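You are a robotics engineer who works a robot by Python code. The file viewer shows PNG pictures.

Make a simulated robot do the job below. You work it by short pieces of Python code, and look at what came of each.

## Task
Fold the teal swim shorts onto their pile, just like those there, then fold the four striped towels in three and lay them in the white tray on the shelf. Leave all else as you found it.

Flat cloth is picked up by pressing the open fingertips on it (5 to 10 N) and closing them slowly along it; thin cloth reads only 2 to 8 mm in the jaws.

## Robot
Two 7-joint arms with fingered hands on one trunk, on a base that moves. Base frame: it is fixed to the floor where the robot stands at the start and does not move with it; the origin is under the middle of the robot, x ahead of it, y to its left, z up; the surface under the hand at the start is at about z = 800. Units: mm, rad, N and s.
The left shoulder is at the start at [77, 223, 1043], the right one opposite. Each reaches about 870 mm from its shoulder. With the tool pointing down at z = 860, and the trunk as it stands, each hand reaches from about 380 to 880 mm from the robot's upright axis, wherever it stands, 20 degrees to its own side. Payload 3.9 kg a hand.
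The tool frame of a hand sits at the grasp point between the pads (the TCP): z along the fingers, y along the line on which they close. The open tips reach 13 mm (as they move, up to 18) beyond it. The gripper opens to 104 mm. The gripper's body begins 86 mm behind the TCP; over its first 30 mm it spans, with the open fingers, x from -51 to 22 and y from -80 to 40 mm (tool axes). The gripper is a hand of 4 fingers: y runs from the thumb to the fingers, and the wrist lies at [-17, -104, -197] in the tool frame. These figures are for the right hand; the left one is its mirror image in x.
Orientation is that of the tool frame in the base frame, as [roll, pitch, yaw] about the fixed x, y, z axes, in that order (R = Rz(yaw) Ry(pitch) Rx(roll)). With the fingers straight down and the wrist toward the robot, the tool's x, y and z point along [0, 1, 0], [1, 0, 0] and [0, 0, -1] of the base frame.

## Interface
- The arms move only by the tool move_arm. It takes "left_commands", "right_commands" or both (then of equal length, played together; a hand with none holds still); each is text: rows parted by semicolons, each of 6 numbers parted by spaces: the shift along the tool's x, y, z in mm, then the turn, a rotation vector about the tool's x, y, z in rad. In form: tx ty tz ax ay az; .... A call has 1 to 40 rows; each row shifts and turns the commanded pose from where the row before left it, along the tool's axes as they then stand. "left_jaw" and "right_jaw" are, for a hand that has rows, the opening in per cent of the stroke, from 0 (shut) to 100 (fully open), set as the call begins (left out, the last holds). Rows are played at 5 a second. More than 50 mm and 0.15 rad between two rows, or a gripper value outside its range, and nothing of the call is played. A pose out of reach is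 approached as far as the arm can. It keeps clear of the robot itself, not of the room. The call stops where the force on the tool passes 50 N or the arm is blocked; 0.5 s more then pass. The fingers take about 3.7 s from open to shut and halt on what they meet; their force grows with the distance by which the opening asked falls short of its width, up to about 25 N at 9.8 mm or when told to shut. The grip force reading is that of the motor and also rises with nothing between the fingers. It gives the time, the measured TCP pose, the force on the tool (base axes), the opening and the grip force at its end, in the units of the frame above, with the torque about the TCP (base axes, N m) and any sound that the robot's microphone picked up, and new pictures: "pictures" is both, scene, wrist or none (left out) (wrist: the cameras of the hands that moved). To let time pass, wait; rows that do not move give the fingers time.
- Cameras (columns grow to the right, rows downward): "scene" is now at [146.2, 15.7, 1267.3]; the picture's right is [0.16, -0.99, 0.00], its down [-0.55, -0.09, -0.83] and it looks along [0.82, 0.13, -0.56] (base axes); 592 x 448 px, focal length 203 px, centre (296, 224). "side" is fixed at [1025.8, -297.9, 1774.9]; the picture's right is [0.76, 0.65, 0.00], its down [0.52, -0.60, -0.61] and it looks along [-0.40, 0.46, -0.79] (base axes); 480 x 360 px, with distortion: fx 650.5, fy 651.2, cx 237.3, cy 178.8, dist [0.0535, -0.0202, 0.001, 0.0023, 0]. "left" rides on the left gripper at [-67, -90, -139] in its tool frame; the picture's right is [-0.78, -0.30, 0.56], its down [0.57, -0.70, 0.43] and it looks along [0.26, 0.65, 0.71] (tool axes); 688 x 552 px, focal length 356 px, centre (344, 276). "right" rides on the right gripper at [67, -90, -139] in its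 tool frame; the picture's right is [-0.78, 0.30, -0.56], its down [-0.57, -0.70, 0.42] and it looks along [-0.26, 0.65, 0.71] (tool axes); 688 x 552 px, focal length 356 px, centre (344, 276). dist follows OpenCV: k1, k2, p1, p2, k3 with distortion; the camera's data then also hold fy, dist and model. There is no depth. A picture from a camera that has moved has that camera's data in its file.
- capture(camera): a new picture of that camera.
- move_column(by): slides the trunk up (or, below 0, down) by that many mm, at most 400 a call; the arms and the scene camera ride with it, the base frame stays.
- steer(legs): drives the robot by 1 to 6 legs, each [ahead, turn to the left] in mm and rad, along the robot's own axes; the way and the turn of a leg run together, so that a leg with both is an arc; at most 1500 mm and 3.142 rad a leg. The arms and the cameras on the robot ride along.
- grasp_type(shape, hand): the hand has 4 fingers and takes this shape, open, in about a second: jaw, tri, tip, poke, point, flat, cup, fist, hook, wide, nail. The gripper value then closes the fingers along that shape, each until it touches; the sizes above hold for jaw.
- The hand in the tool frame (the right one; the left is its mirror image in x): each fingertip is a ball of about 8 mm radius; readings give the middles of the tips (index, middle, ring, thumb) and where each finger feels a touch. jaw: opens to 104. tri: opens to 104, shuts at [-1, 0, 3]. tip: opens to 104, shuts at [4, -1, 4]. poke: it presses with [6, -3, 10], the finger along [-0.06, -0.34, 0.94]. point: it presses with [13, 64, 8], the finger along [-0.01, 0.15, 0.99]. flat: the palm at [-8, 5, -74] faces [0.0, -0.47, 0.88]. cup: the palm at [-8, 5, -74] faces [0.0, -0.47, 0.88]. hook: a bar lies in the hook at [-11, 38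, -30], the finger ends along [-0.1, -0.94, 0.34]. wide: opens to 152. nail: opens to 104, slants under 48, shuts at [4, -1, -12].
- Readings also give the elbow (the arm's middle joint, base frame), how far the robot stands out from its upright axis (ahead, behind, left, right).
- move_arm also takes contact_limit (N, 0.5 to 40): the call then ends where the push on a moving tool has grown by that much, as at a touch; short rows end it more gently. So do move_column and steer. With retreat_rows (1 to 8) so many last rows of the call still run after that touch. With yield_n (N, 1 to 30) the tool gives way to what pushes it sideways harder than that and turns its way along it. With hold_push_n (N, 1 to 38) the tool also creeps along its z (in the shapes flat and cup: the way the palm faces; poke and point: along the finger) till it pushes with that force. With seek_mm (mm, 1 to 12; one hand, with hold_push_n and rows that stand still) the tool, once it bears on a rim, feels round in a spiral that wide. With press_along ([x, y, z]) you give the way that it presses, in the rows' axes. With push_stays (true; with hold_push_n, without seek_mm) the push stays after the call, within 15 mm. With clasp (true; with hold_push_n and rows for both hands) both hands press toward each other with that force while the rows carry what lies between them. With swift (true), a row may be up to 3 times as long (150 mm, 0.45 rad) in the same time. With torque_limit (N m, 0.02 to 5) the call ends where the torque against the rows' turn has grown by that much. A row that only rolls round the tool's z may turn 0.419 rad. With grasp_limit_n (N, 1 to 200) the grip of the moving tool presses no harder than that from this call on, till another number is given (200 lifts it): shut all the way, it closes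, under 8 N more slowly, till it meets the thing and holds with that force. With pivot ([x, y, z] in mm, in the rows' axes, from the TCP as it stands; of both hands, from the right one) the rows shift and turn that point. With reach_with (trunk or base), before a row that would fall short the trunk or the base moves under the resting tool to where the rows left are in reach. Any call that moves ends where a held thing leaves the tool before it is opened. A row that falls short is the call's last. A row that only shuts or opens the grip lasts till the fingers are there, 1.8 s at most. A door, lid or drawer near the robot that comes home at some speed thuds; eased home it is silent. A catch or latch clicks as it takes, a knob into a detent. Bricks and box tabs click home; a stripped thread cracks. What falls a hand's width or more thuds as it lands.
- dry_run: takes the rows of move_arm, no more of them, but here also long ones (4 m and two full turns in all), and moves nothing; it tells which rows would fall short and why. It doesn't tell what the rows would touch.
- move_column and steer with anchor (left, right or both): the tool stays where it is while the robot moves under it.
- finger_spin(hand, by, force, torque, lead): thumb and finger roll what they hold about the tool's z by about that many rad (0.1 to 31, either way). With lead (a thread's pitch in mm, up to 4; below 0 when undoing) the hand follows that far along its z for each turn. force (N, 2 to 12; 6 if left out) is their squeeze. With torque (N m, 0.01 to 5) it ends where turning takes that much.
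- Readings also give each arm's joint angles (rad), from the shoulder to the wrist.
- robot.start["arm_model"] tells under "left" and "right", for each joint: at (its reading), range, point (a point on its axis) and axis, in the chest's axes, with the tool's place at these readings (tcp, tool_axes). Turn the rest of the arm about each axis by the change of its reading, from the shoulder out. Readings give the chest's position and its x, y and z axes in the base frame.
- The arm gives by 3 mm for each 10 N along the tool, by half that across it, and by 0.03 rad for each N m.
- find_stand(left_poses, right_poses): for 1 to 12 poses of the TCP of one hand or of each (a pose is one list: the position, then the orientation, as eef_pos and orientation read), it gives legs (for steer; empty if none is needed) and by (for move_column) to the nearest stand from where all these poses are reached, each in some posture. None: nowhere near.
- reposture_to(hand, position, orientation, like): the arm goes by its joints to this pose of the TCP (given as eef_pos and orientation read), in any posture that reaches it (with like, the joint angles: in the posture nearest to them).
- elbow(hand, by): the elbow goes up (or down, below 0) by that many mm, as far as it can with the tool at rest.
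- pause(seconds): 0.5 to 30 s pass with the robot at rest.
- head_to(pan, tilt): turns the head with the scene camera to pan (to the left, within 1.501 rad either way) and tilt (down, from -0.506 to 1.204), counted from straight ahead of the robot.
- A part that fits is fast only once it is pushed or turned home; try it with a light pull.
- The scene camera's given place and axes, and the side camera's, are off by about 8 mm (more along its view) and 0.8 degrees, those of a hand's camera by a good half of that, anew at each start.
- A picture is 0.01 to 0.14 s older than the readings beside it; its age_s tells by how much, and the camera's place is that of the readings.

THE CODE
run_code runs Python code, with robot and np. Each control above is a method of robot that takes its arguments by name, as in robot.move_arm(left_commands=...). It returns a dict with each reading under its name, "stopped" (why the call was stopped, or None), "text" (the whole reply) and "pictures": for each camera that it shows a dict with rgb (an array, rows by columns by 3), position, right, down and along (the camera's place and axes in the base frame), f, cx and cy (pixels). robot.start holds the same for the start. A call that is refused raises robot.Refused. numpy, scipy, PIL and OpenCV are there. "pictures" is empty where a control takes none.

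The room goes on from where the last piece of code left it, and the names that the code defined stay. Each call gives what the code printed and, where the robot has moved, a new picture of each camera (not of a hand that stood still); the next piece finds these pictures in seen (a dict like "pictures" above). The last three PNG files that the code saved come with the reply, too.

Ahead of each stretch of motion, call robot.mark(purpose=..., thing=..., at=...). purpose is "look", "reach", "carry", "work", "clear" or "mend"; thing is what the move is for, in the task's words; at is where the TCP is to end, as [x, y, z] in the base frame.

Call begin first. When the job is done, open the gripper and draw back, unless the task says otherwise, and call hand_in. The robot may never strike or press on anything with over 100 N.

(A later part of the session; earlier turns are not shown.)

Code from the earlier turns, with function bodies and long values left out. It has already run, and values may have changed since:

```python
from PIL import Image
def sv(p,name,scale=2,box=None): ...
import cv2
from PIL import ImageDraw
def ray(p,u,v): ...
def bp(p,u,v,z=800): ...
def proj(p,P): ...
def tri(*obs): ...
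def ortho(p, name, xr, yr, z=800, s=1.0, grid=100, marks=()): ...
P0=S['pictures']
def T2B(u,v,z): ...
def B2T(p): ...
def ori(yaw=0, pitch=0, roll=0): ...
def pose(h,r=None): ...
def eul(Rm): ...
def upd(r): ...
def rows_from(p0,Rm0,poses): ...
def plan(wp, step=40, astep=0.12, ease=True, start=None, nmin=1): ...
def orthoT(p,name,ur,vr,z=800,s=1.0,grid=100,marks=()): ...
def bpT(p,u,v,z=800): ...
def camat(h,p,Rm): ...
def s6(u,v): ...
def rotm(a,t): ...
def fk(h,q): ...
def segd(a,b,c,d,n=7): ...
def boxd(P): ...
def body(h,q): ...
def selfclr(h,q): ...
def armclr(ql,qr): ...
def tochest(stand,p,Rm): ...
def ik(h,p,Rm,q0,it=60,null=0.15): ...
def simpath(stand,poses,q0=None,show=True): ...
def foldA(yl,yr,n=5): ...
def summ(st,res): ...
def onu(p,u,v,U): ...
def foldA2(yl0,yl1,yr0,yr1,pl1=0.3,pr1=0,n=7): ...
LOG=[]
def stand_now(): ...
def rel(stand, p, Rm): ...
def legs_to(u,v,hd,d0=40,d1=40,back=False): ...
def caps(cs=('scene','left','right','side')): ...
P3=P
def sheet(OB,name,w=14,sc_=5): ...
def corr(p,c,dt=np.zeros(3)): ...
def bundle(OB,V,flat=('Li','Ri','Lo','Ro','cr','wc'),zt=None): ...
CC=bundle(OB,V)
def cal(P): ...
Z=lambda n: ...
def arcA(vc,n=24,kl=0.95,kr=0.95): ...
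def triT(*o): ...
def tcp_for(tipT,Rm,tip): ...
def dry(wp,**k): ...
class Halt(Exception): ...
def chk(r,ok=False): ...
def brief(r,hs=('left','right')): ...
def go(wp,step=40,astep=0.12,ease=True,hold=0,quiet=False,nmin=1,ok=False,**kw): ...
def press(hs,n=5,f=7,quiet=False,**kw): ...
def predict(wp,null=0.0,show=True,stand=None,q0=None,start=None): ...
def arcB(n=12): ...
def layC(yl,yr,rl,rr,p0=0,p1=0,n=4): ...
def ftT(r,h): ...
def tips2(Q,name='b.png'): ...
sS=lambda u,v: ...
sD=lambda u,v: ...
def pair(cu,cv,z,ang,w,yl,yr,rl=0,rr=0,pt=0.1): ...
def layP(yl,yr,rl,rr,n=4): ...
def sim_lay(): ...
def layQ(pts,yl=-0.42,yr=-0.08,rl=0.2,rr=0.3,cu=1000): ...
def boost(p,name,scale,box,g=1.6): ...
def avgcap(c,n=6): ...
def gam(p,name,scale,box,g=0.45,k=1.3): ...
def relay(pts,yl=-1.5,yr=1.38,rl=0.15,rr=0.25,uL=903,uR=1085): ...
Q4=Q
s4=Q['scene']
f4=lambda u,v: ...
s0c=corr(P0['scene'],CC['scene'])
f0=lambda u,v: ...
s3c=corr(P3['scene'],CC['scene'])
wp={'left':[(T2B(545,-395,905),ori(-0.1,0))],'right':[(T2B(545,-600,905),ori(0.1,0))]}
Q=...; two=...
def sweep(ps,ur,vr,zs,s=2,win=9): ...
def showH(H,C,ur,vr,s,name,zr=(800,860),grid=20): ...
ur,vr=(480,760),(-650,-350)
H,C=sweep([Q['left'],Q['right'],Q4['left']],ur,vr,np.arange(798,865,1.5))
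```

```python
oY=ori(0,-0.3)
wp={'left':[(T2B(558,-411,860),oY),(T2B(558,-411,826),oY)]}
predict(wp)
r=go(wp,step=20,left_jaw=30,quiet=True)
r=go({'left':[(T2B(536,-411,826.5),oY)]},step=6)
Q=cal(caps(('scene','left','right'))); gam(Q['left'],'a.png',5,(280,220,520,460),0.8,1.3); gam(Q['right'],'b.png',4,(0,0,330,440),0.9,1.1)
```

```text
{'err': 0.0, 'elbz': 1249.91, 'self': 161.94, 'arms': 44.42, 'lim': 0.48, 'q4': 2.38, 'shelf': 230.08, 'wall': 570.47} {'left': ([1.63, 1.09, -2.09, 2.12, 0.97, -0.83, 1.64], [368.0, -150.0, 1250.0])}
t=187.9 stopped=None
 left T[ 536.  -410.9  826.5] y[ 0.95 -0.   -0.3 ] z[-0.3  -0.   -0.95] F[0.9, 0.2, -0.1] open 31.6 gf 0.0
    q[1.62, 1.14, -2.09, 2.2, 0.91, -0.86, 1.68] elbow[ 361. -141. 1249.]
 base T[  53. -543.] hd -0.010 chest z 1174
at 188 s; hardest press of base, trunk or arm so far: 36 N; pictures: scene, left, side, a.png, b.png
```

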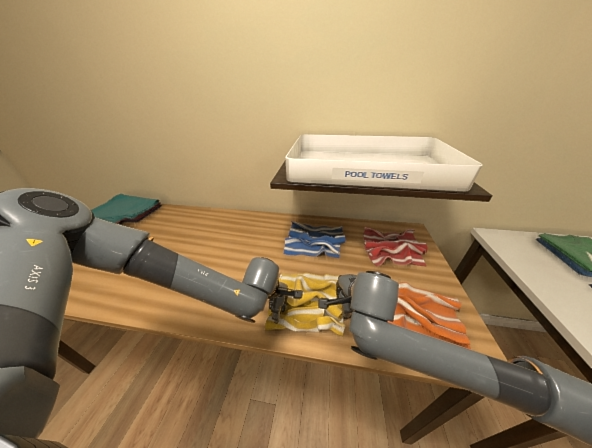

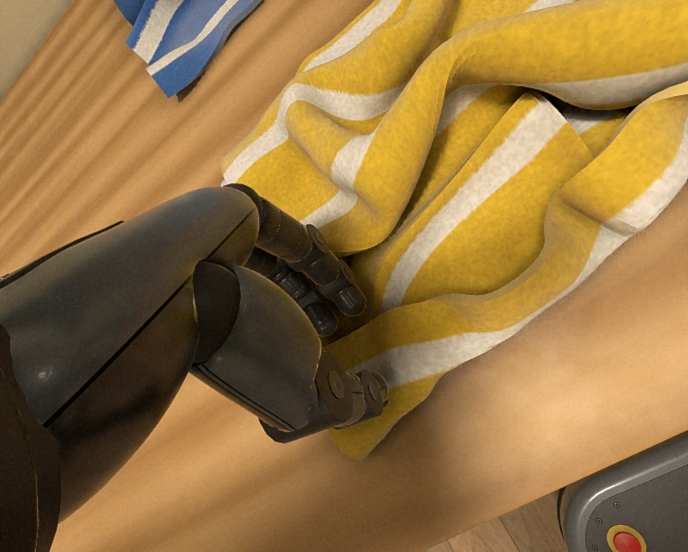

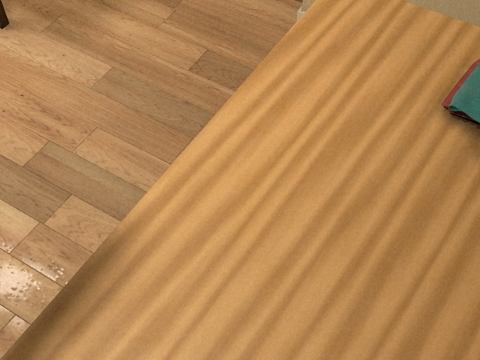

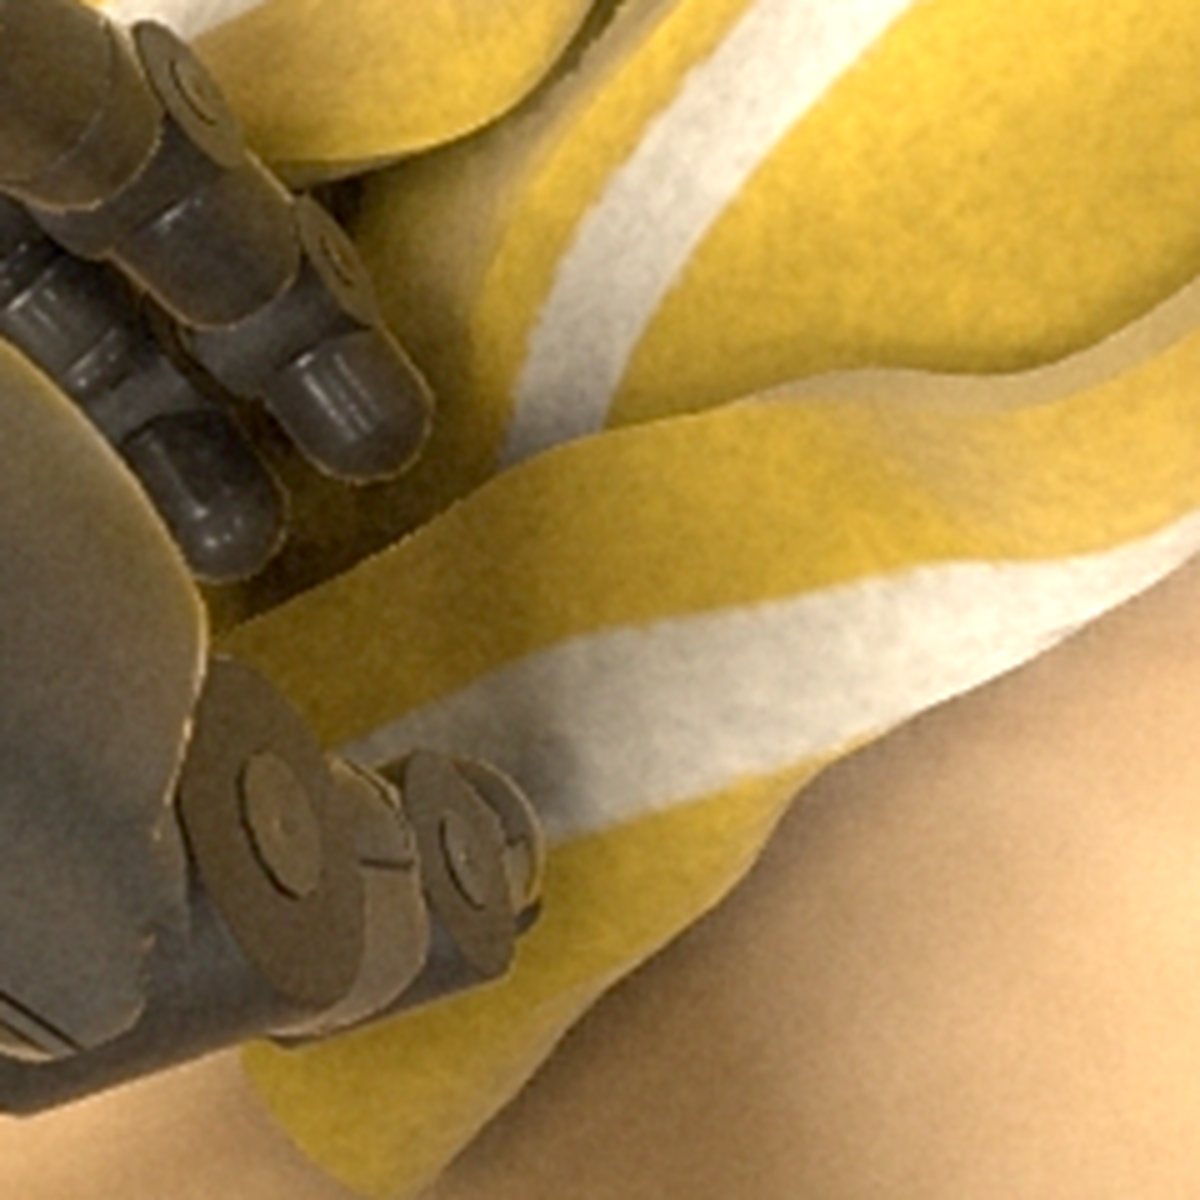

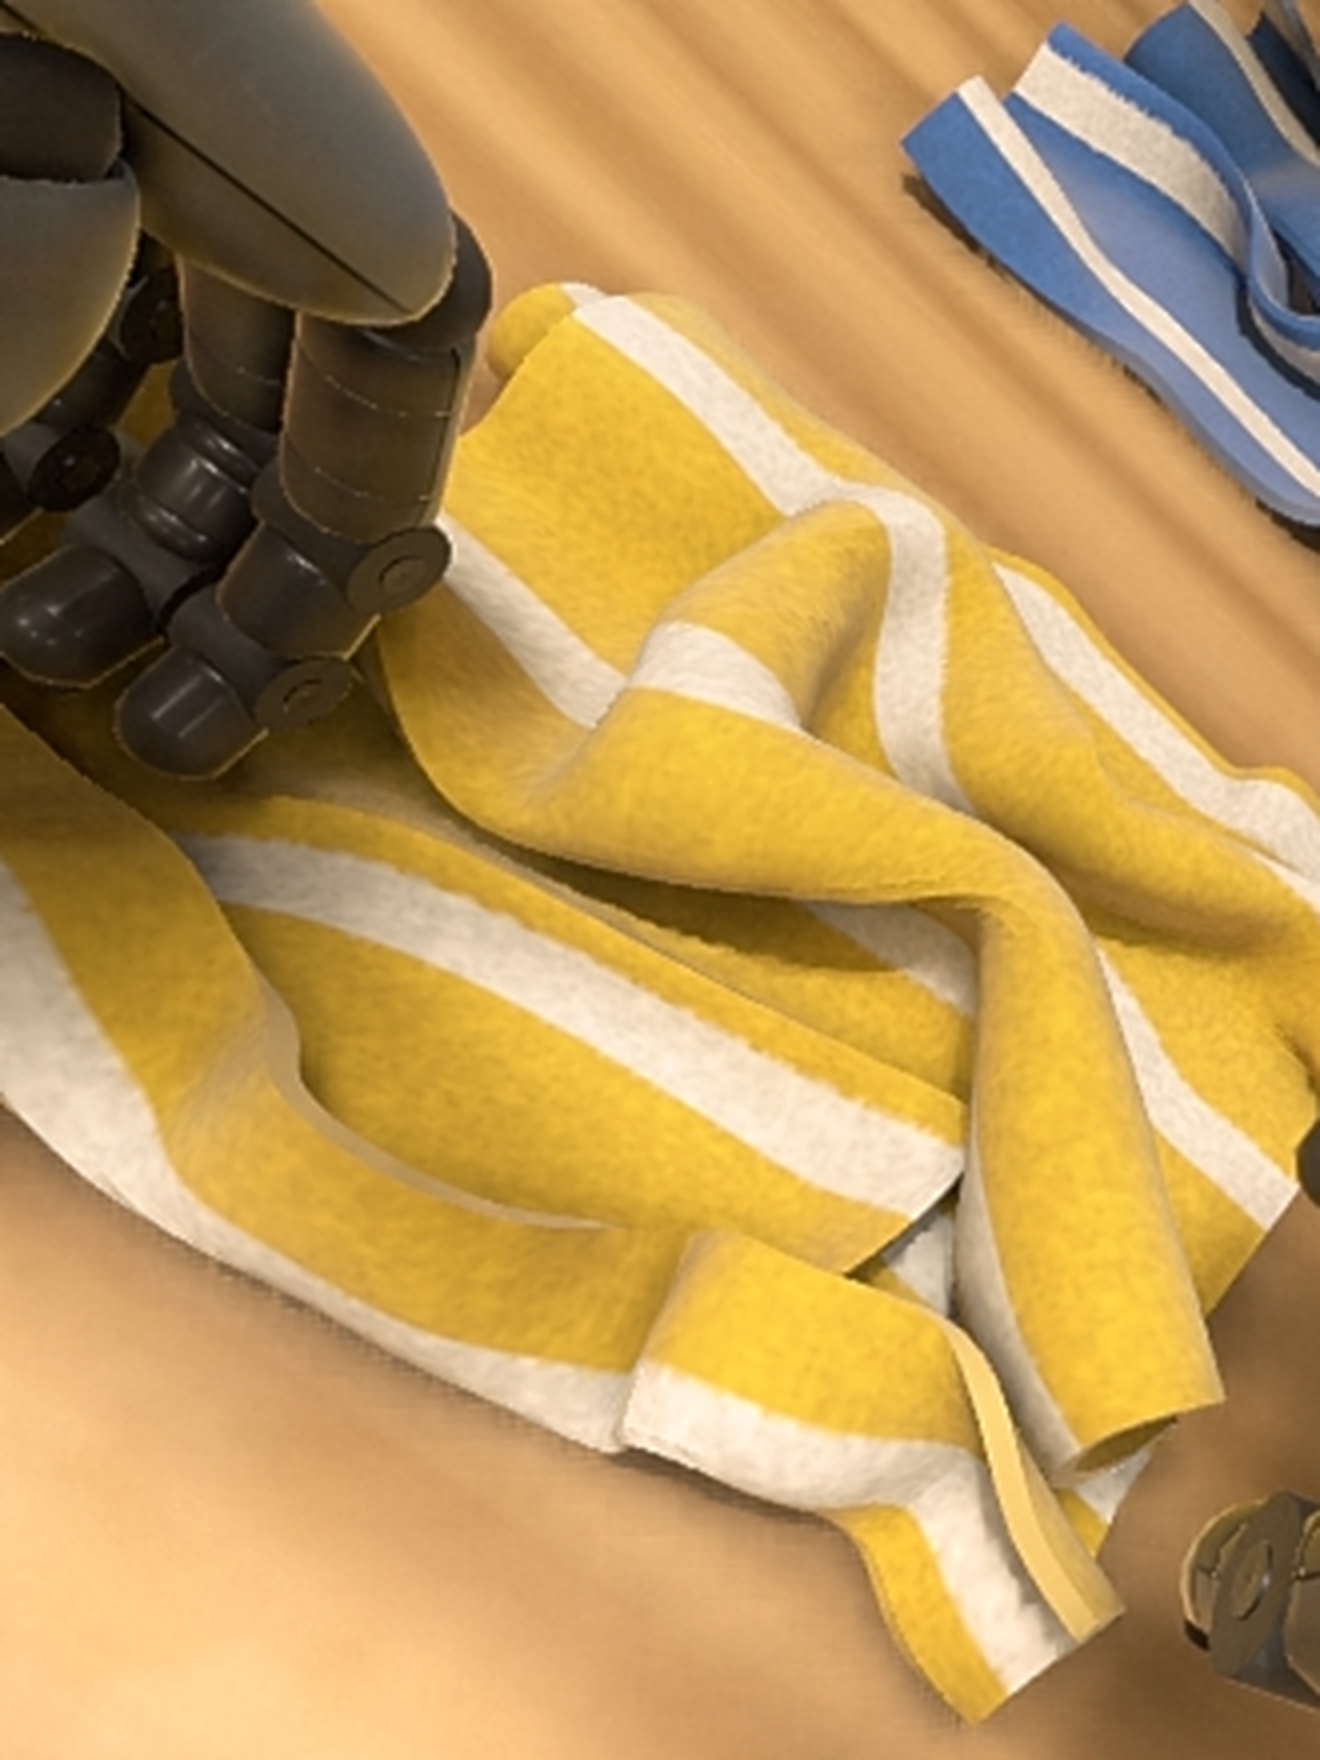

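```python
robot.mark(purpose='work',thing='yellow striped towel: grip the near left corner',at=T2B(536,-411,823).round().tolist())
r=go({'left':[(T2B(536,-411,823),oY)]},nmin=6,ease=False,left_jaw=0,hold=2)
print(r['left_fingertips'])
Q=cal(caps(('scene','left','right'))); gam(Q['left'],'a.png',5,(280,220,520,460),0.8,1.3)
```

```text
t=191.5 stopped=None
 left T[ 536.1 -411.   822.3] y[ 0.96 -0.   -0.29] z[-0.29  0.   -0.96] F[0.7, 0.6, 0.5] open 0.0 gf 24.9
    q[1.6, 1.13, -2.09, 2.19, 0.88, -0.86, 1.69] elbow[ 362. -141. 1246.]
 base T[  53. -543.] hd -0.010 chest z 1174
   left_mean force : [0.72, 0.39, 0.52]
   right_mean force : [0.33, 0.04, -0.03]
[[-7.2, 2.4, 3.3], [10.7, 1.6, 4.7], [28.8, 0.7, 1.4], [2.1, -4.2, 2.9]]
at 192 s; hardest press of base, trunk or arm so far: 36 N; pictures: scene, left, side, a.png
```

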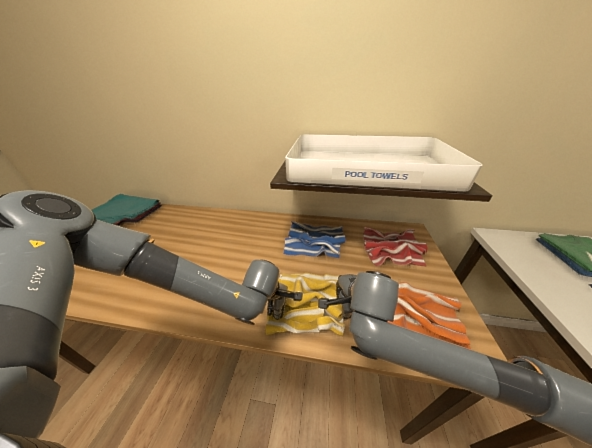

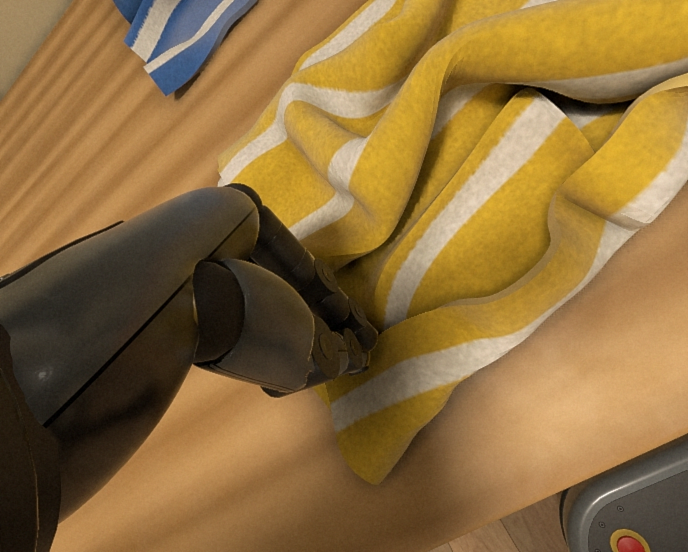

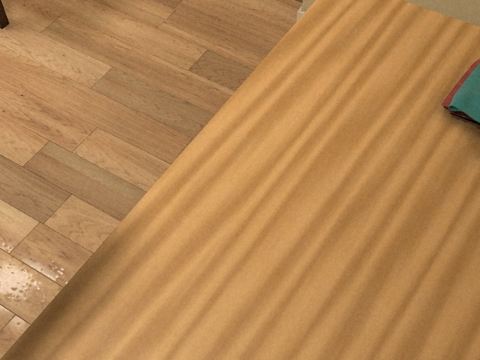

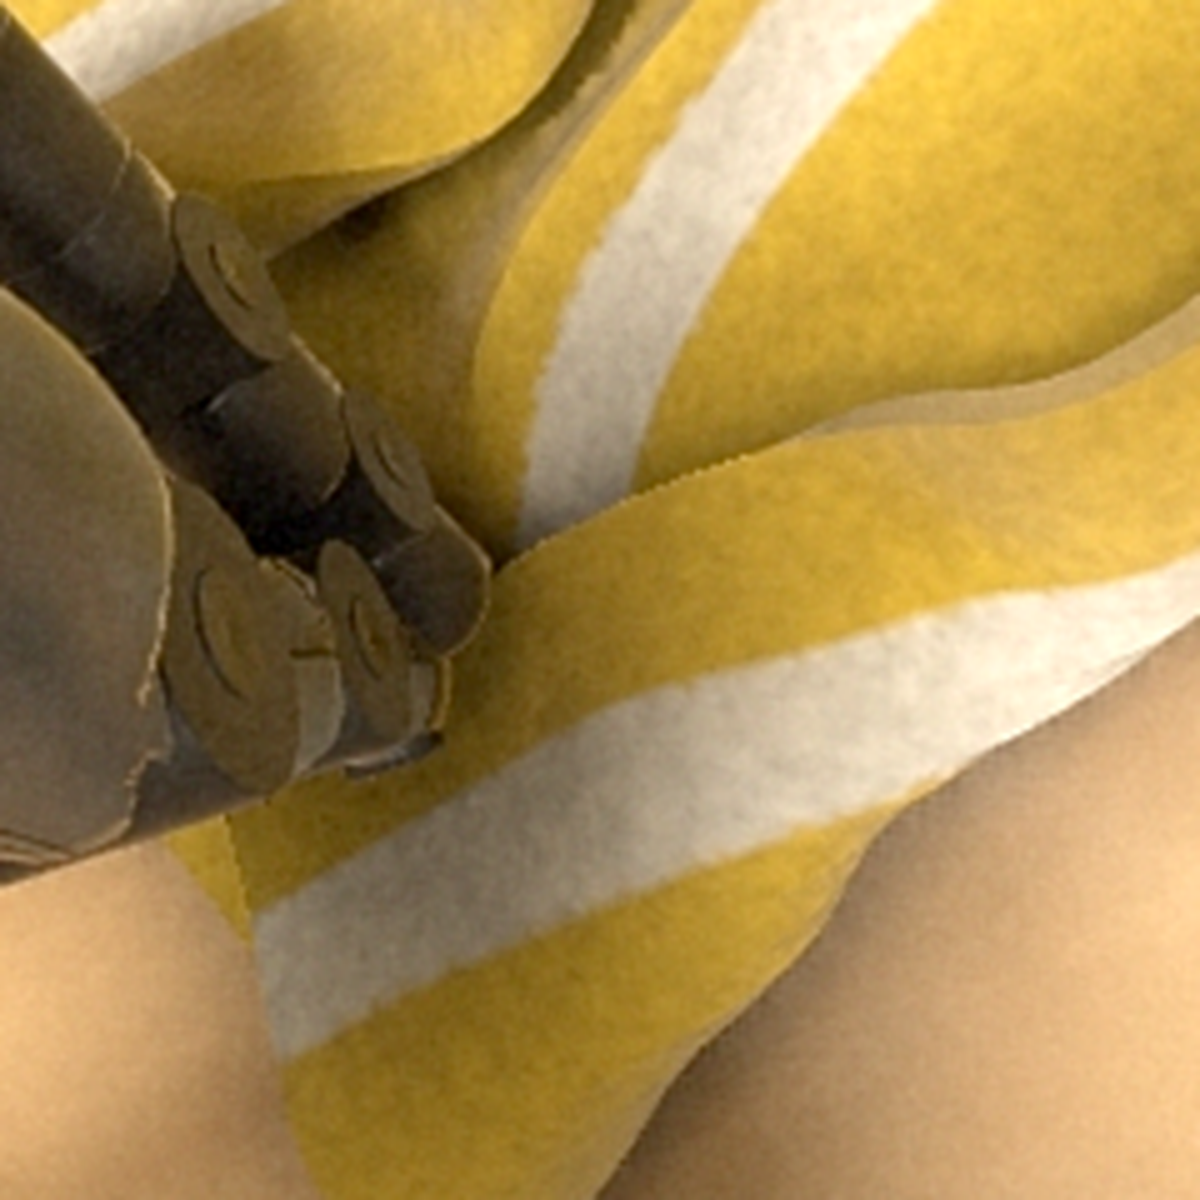

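```python
two(Q,(480,640),(-560,-360),812,s=3.8)
print(bpT(Q['left'],376,485,806).round(),bpT(Q['left'],376,485,812).round())
Qh=LOG[-3]['pictures']; Lh=corr(Qh['left'],CC['left'])
print('fold corner',end=' ');triT((Q['left'],376,485),(Lh,441.5,442))
print('stripe near',end=' ');triT((Q['left'],337.5,432),(Lh,408,402))
print('stripe far',end=' ');triT((Q['left'],331,403),(Lh,403.3,379.5))
pl,Rl=pose('left'); print([B2T(pl+Rl@np.array(t)).round(1) for t in r['left_fingertips']], proj(Q['left'],[pl+Rl@np.array(t) for t in r['left_fingertips']]).round())
```

```text
[ 475. -385.  806.] [ 475. -388.  812.]
fold corner [ 486. -412.  875.] [array([-31.5,  -4.1]), array([23. ,  2.8])]
stripe near [ 505. -410.  880.] [array([-33.9,  -5.4]), array([23.7,  4.2])]
stripe far [ 513. -414.  884.] [array([-34.1,  -6.1]), array([23.3,  4.5])]
[array([ 537.4, -418.2,  818.4]), array([ 536.3, -400.3,  817.3]), array([ 536.5, -382.2,  820.8]), array([ 531.3, -408.9,  820.8])] [[358. 334.]
 [333. 354.]
 [302. 372.]
 [347. 354.]]
at 192 s; hardest press of base, trunk or arm so far: 36 N; pictures: a.png
```

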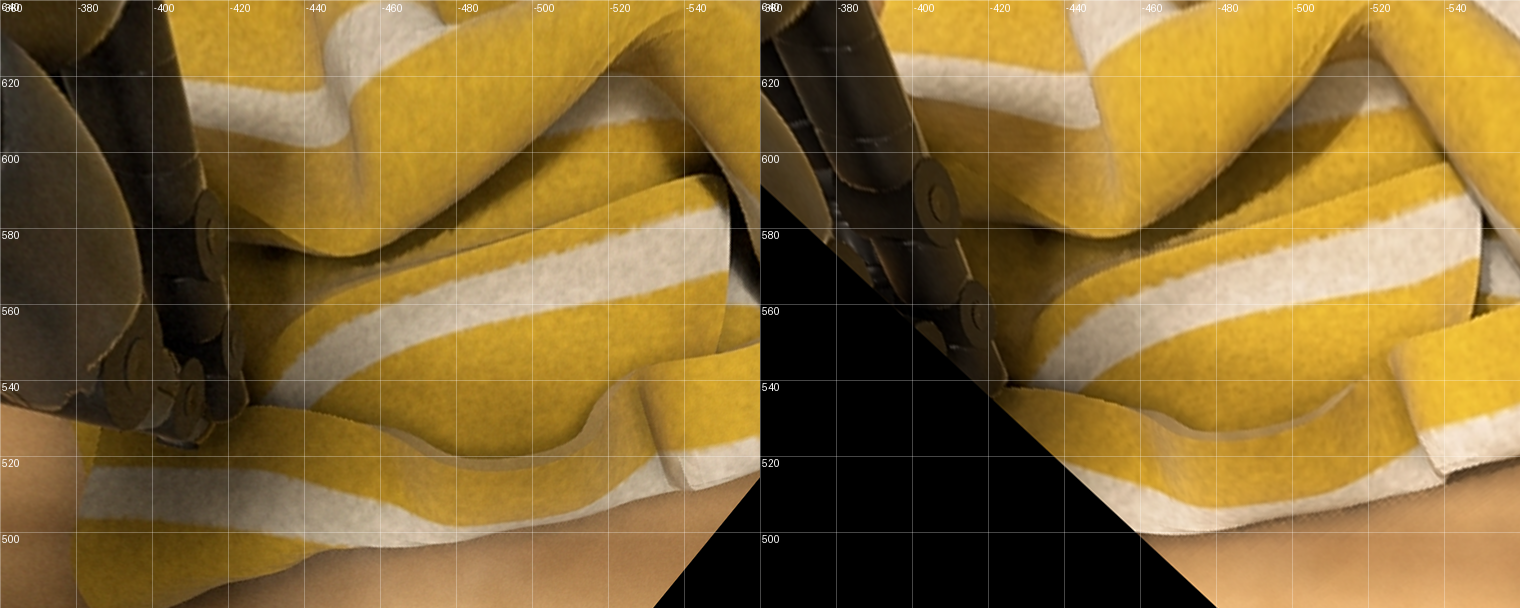

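```python
oP=ori(1.25,0.35)
wp={'left':[(T2B(533,-408,856),oY),(T2B(514,-408,856),oY),(T2B(514,-408,850),oY)],'right':[(T2B(555,-560,895),ori(0.6,0.15)),(T2B(560,-500,862),oP),(T2B(560,-494,835),oP)]}
w_,q_=predict(wp)
robot.mark(purpose='mend',thing='yellow striped towel: roll the turned-back edge up',at=T2B(465,-408,829).round().tolist())
if dry(wp) and w_['arms']>5:
    r=go(wp,step=25,left_jaw=55,right_jaw=5)
    r=go({'right':[(T2B(560,-494,812),oP)]},step=5,ease=False,contact_limit=3)
    r=go({'left':[(T2B(514,-408,829),oY)]},step=10)
    Q=cal(caps(('scene','left','right'))); gam(Q['left'],'a.png',4,(280,120,620,460),0.8,1.3)
```

```text
{'err': 0.0, 'elbz': 1045.92, 'self': 160.89, 'arms': 28.68, 'lim': 0.48, 'q4': 2.32, 'shelf': 239.87, 'wall': 575.19} {'left': ([1.66, 1.22, -2.09, 2.31, 0.91, -0.9, 1.69], [344.0, -127.0, 1262.0]), 'right': ([0.97, 0.91, -1.42, 1.95, 1.01, -0.28, 0.13], [348.0, -942.0, 1090.0])}
12 rows: every row is in reach
t=195.2 stopped=None
 left T[ 514.  -407.9  851. ] y[ 0.96  0.   -0.3 ] z[-0.3   0.   -0.96] F[0.6, 0.5, -0.1] open 54.5 gf 0.1
    q[1.67, 1.22, -2.09, 2.31, 0.92, -0.91, 1.69] elbow[ 345. -128. 1264.]
 right T[ 559.4 -494.2  834.9] y[0.3  0.89 0.34] z[ 0.1   0.32 -0.94] F[0.3, 0.4, 0.3] open 6.2 gf 0.0
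    q[0.96, 0.91, -1.42, 1.95, 1.03, -0.28, 0.11] elbow[ 349. -943. 1090.]
 base T[  53. -543.] hd -0.010 chest z 1175
t=196.8 stopped=stopped in row 5 (right hand): the force on the tool changed by as much as was asked; the commanded pose now lies on the row's line, as far along as the tool got
 right T[ 560.6 -494.2  820.7] y[0.29 0.89 0.34] z[ 0.11  0.33 -0.94] F[0.3, 0.7, 2.3] open 5.9 gf 0.2
    q[0.94, 0.88, -1.42, 1.92, 1.0, -0.26, 0.1] elbow[ 348. -940. 1081.]
 base T[  53. -543.] hd -0.010 chest z 1174
   stopped in row 5 (right hand) : the force on the tool changed by as much as was asked; the commanded pose now lies on the row's line, as far along as the tool got
t=198.1 stopped=None
 left T[ 514.4 -407.7  829. ] y[ 0.96  0.   -0.3 ] z[-0.3   0.   -0.96] F[0.5, 0.4, 0.0] open 54.5 gf 0.1
    q[1.61, 1.18, -2.1, 2.27, 0.85, -0.89, 1.72] elbow[ 352. -130. 1249.]
 base T[  53. -543.] hd -0.010 chest z 1174
at 198 s; hardest press of base, trunk or arm so far: 36 N; pictures: scene, right, left, side, a.png
```

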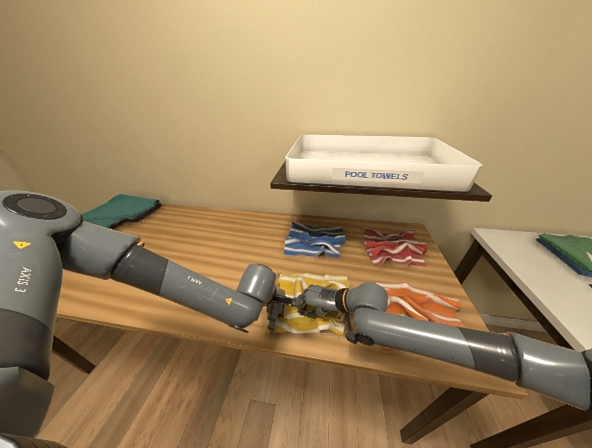

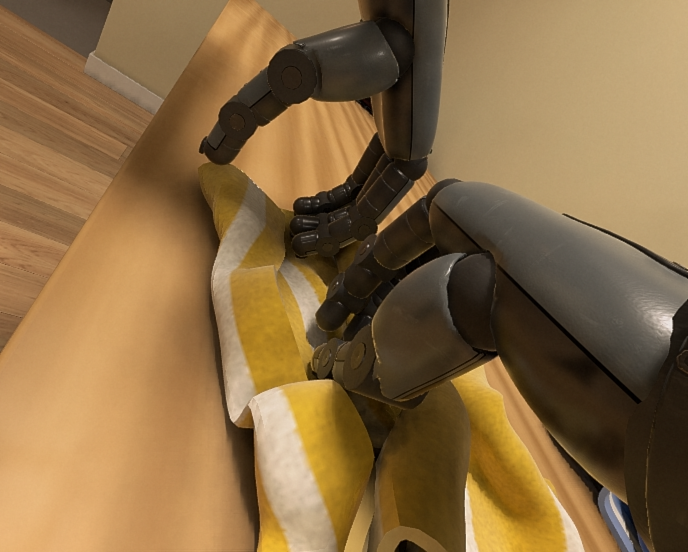

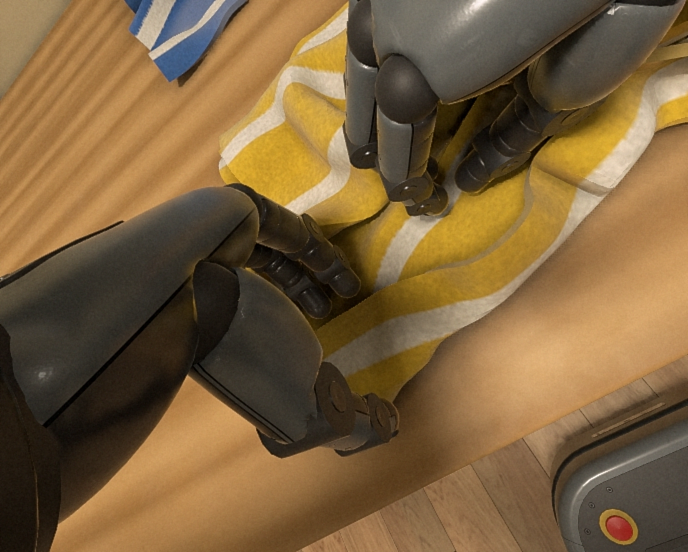

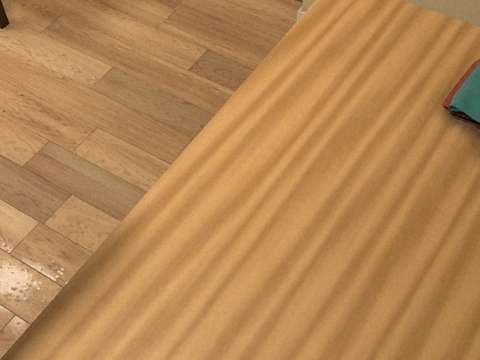

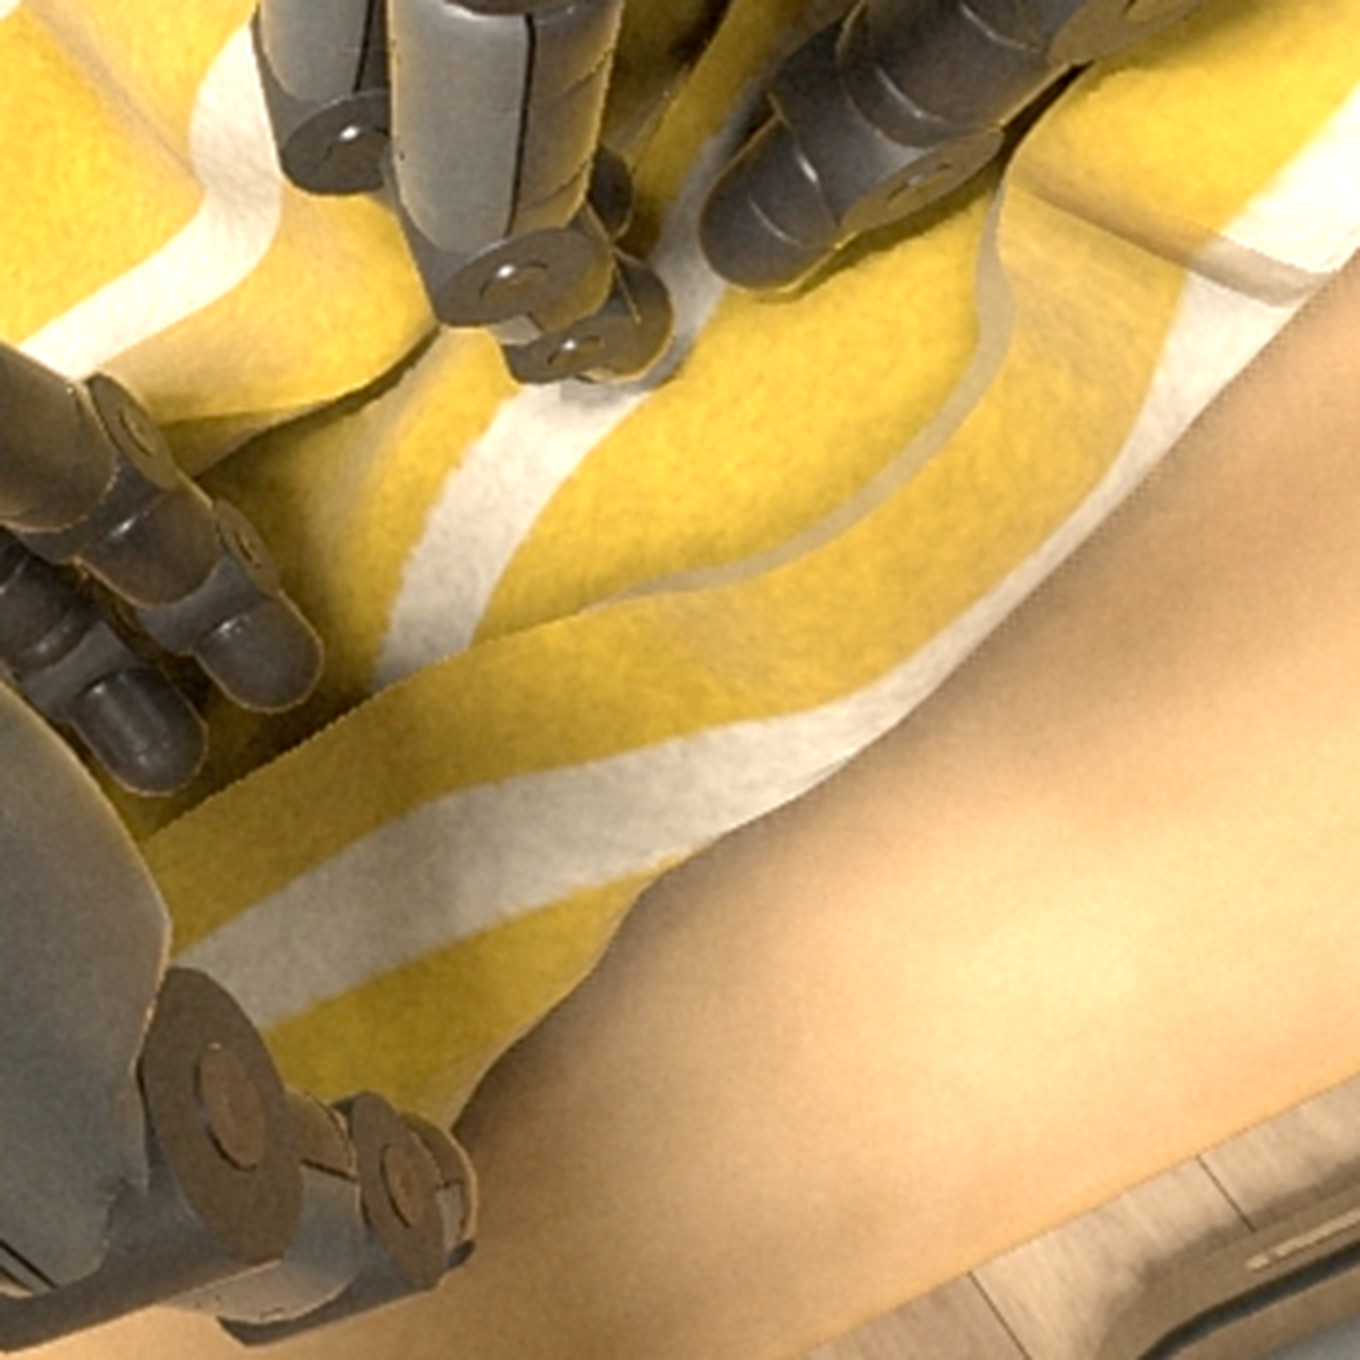

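```python
r=go({'left':[(T2B(505,-408,827),oY),(T2B(466,-408,828),ori(0,-0.33))]},step=8)
Q=cal(caps(('scene','left','right'))); gam(Q['left'],'a.png',4,(280,120,620,460),0.8,1.3); gam(Q['right'],'b.png',5,(120,80,400,340),0.8,1.3)
```

```text
t=200.1 stopped=None
 left T[ 465.7 -408.3  829.2] y[ 0.95 -0.   -0.32] z[-0.32  0.   -0.95] F[1.9, 0.5, 1.5] open 58.5 gf 0.1
    q[1.6, 1.24, -2.13, 2.41, 0.78, -0.93, 1.78] elbow[ 339. -118. 1249.]
 base T[  53. -543.] hd -0.010 chest z 1175
at 200 s; hardest press of base, trunk or arm so far: 36 N; pictures: scene, left, side, a.png, b.png
```

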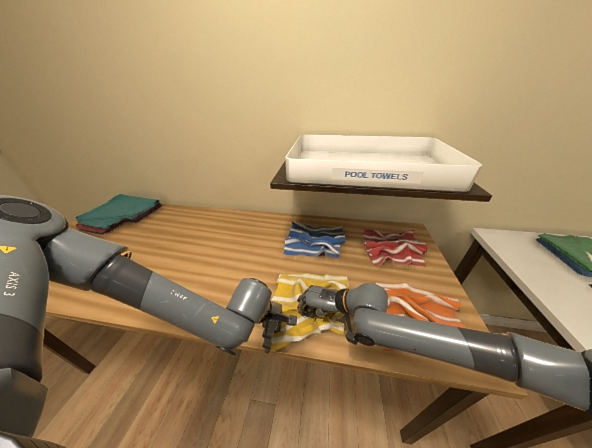

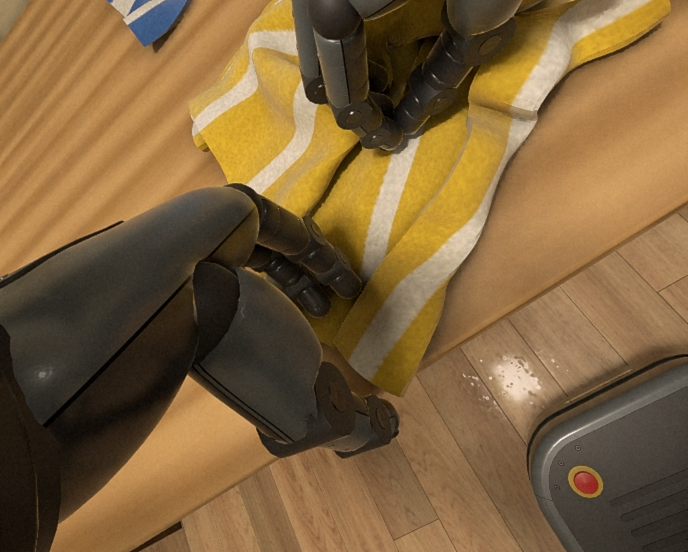

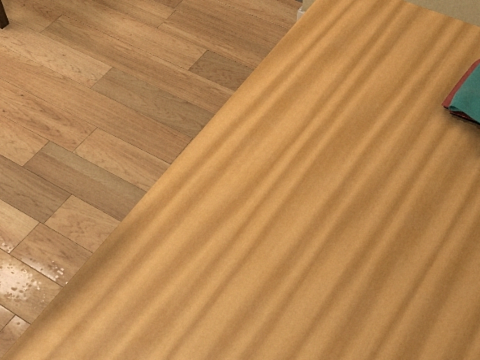

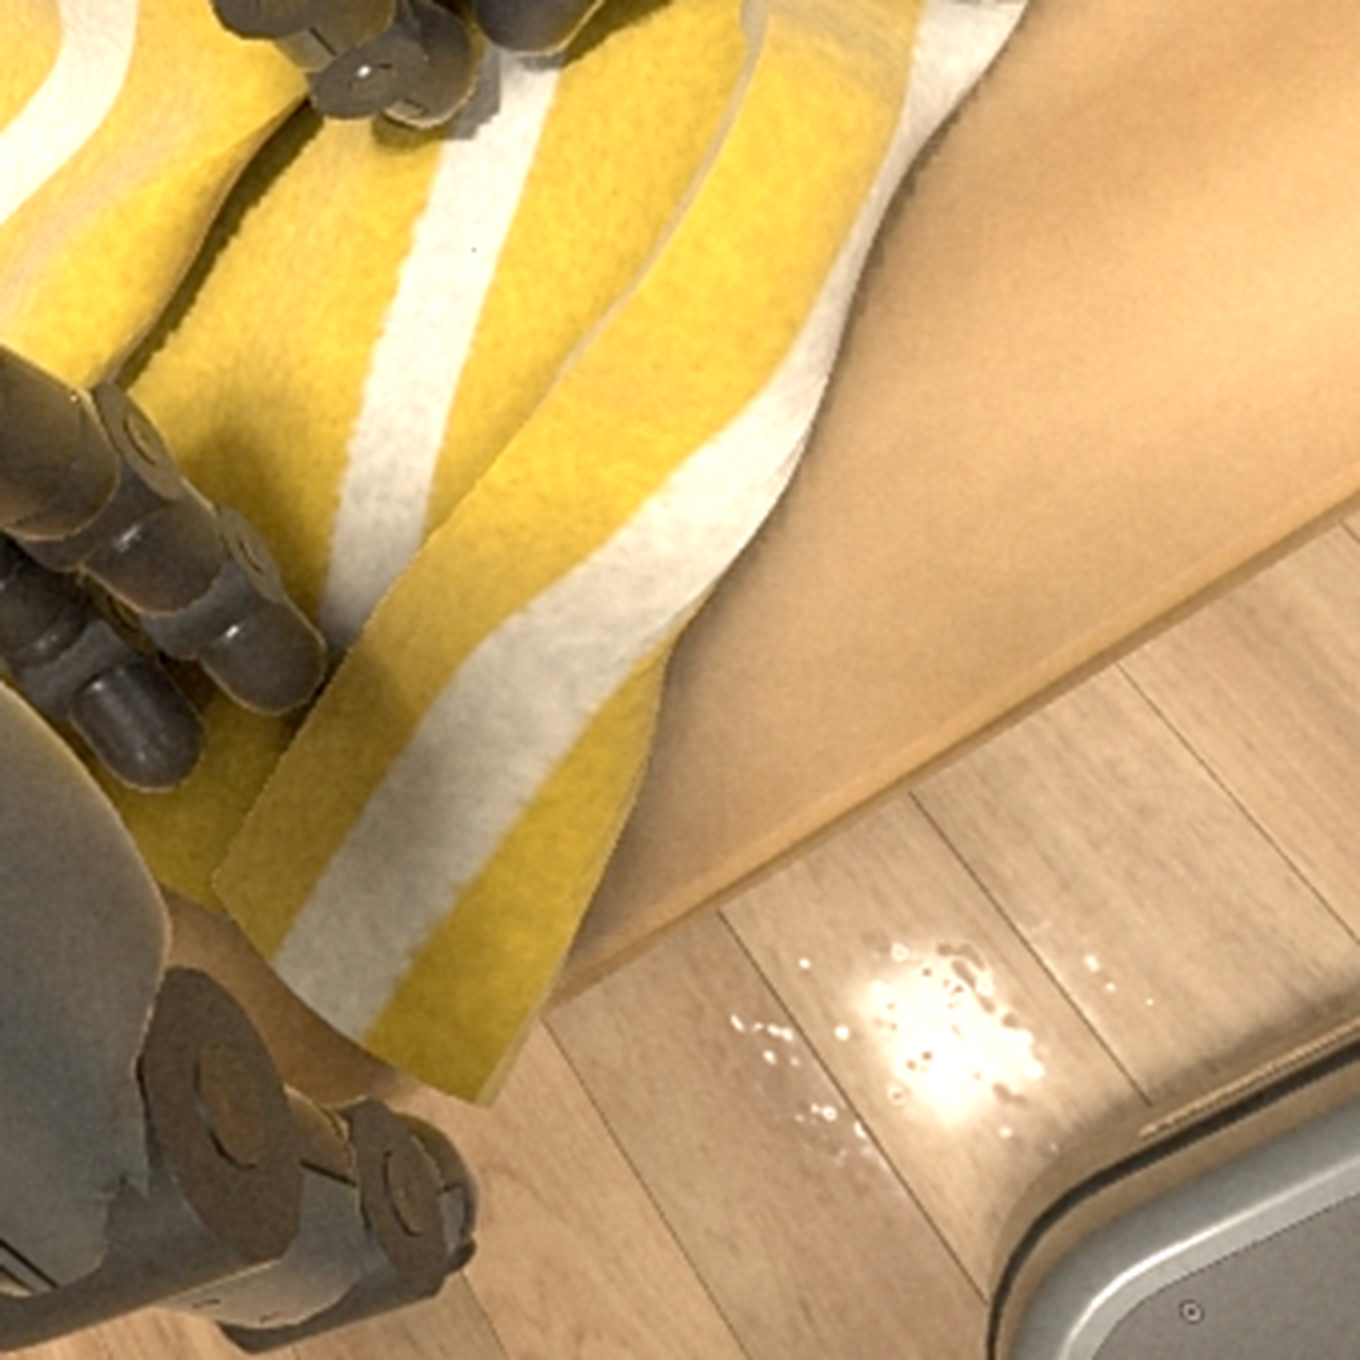

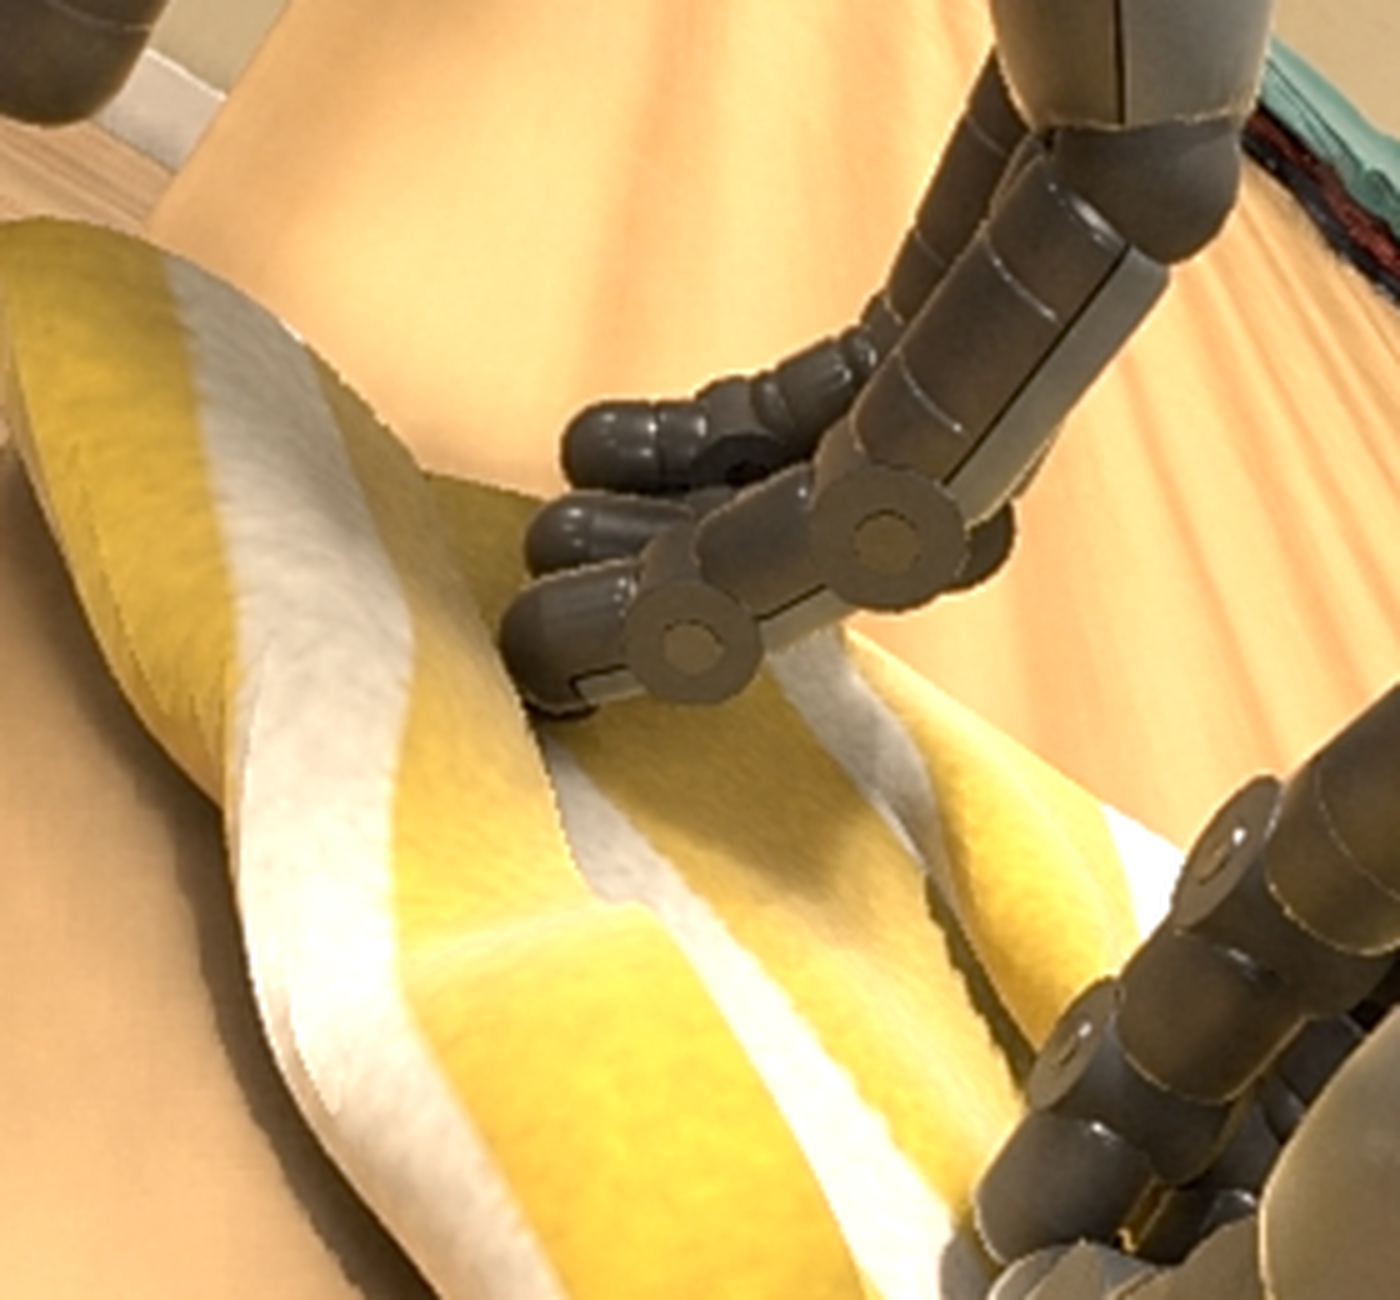

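```python
r=go({'left':[(T2B(492,-394,827.5),ori(0,-0.33)),(T2B(520,-388,827.5),ori(0,-0.33))]},step=12)
wp={'right':[(T2B(560,-497,865),oP),(T2B(545,-570,890),ori(0.5,0.1)),(T2B(525,-600,885),ori(0.1,-0.1))]}
robot.mark(purpose='reach',thing='yellow striped towel, near right corner',at=T2B(525,-592,828).round().tolist())
if dry(wp):
    r=go(wp,right_jaw=30)
    Q=cal(caps(('scene','left','right'))); two(Q,(460,660),(-650,-360),815,s=2.6); gam(Q['right'],'b.png',5,(100,200,380,460),0.9,1.1); gam(Q['left'],'c.png',5,(420,20,688,280),0.9,1.1)
```

```text
t=202.1 stopped=None
 left T[ 520.5 -388.4  827.6] y[ 0.95 -0.   -0.32] z[-0.32 -0.   -0.95] F[-0.3, -0.6, 2.9] open 57.0 gf 0.1
    q[1.61, 1.22, -2.1, 2.25, 0.91, -0.85, 1.62] elbow[ 343. -123. 1251.]
 base T[  53. -543.] hd -0.010 chest z 1175
13 rows: every row is in reach
t=205.2 stopped=None
 right T[ 524.8 -600.4  885.3] y[ 0.99  0.09 -0.1 ] z[-0.1  -0.01 -0.99] F[0.1, 0.5, 0.0] open 30.7 gf 0.0
    q[0.7, 0.84, -1.06, 2.28, 0.49, -1.55, 1.3] elbow[ 315. -946. 1036.]
 base T[  53. -543.] hd -0.010 chest z 1175
at 205 s; hardest press of base, trunk or arm so far: 36 N; pictures: scene, right, left, side, a.png, b.png, c.png
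```

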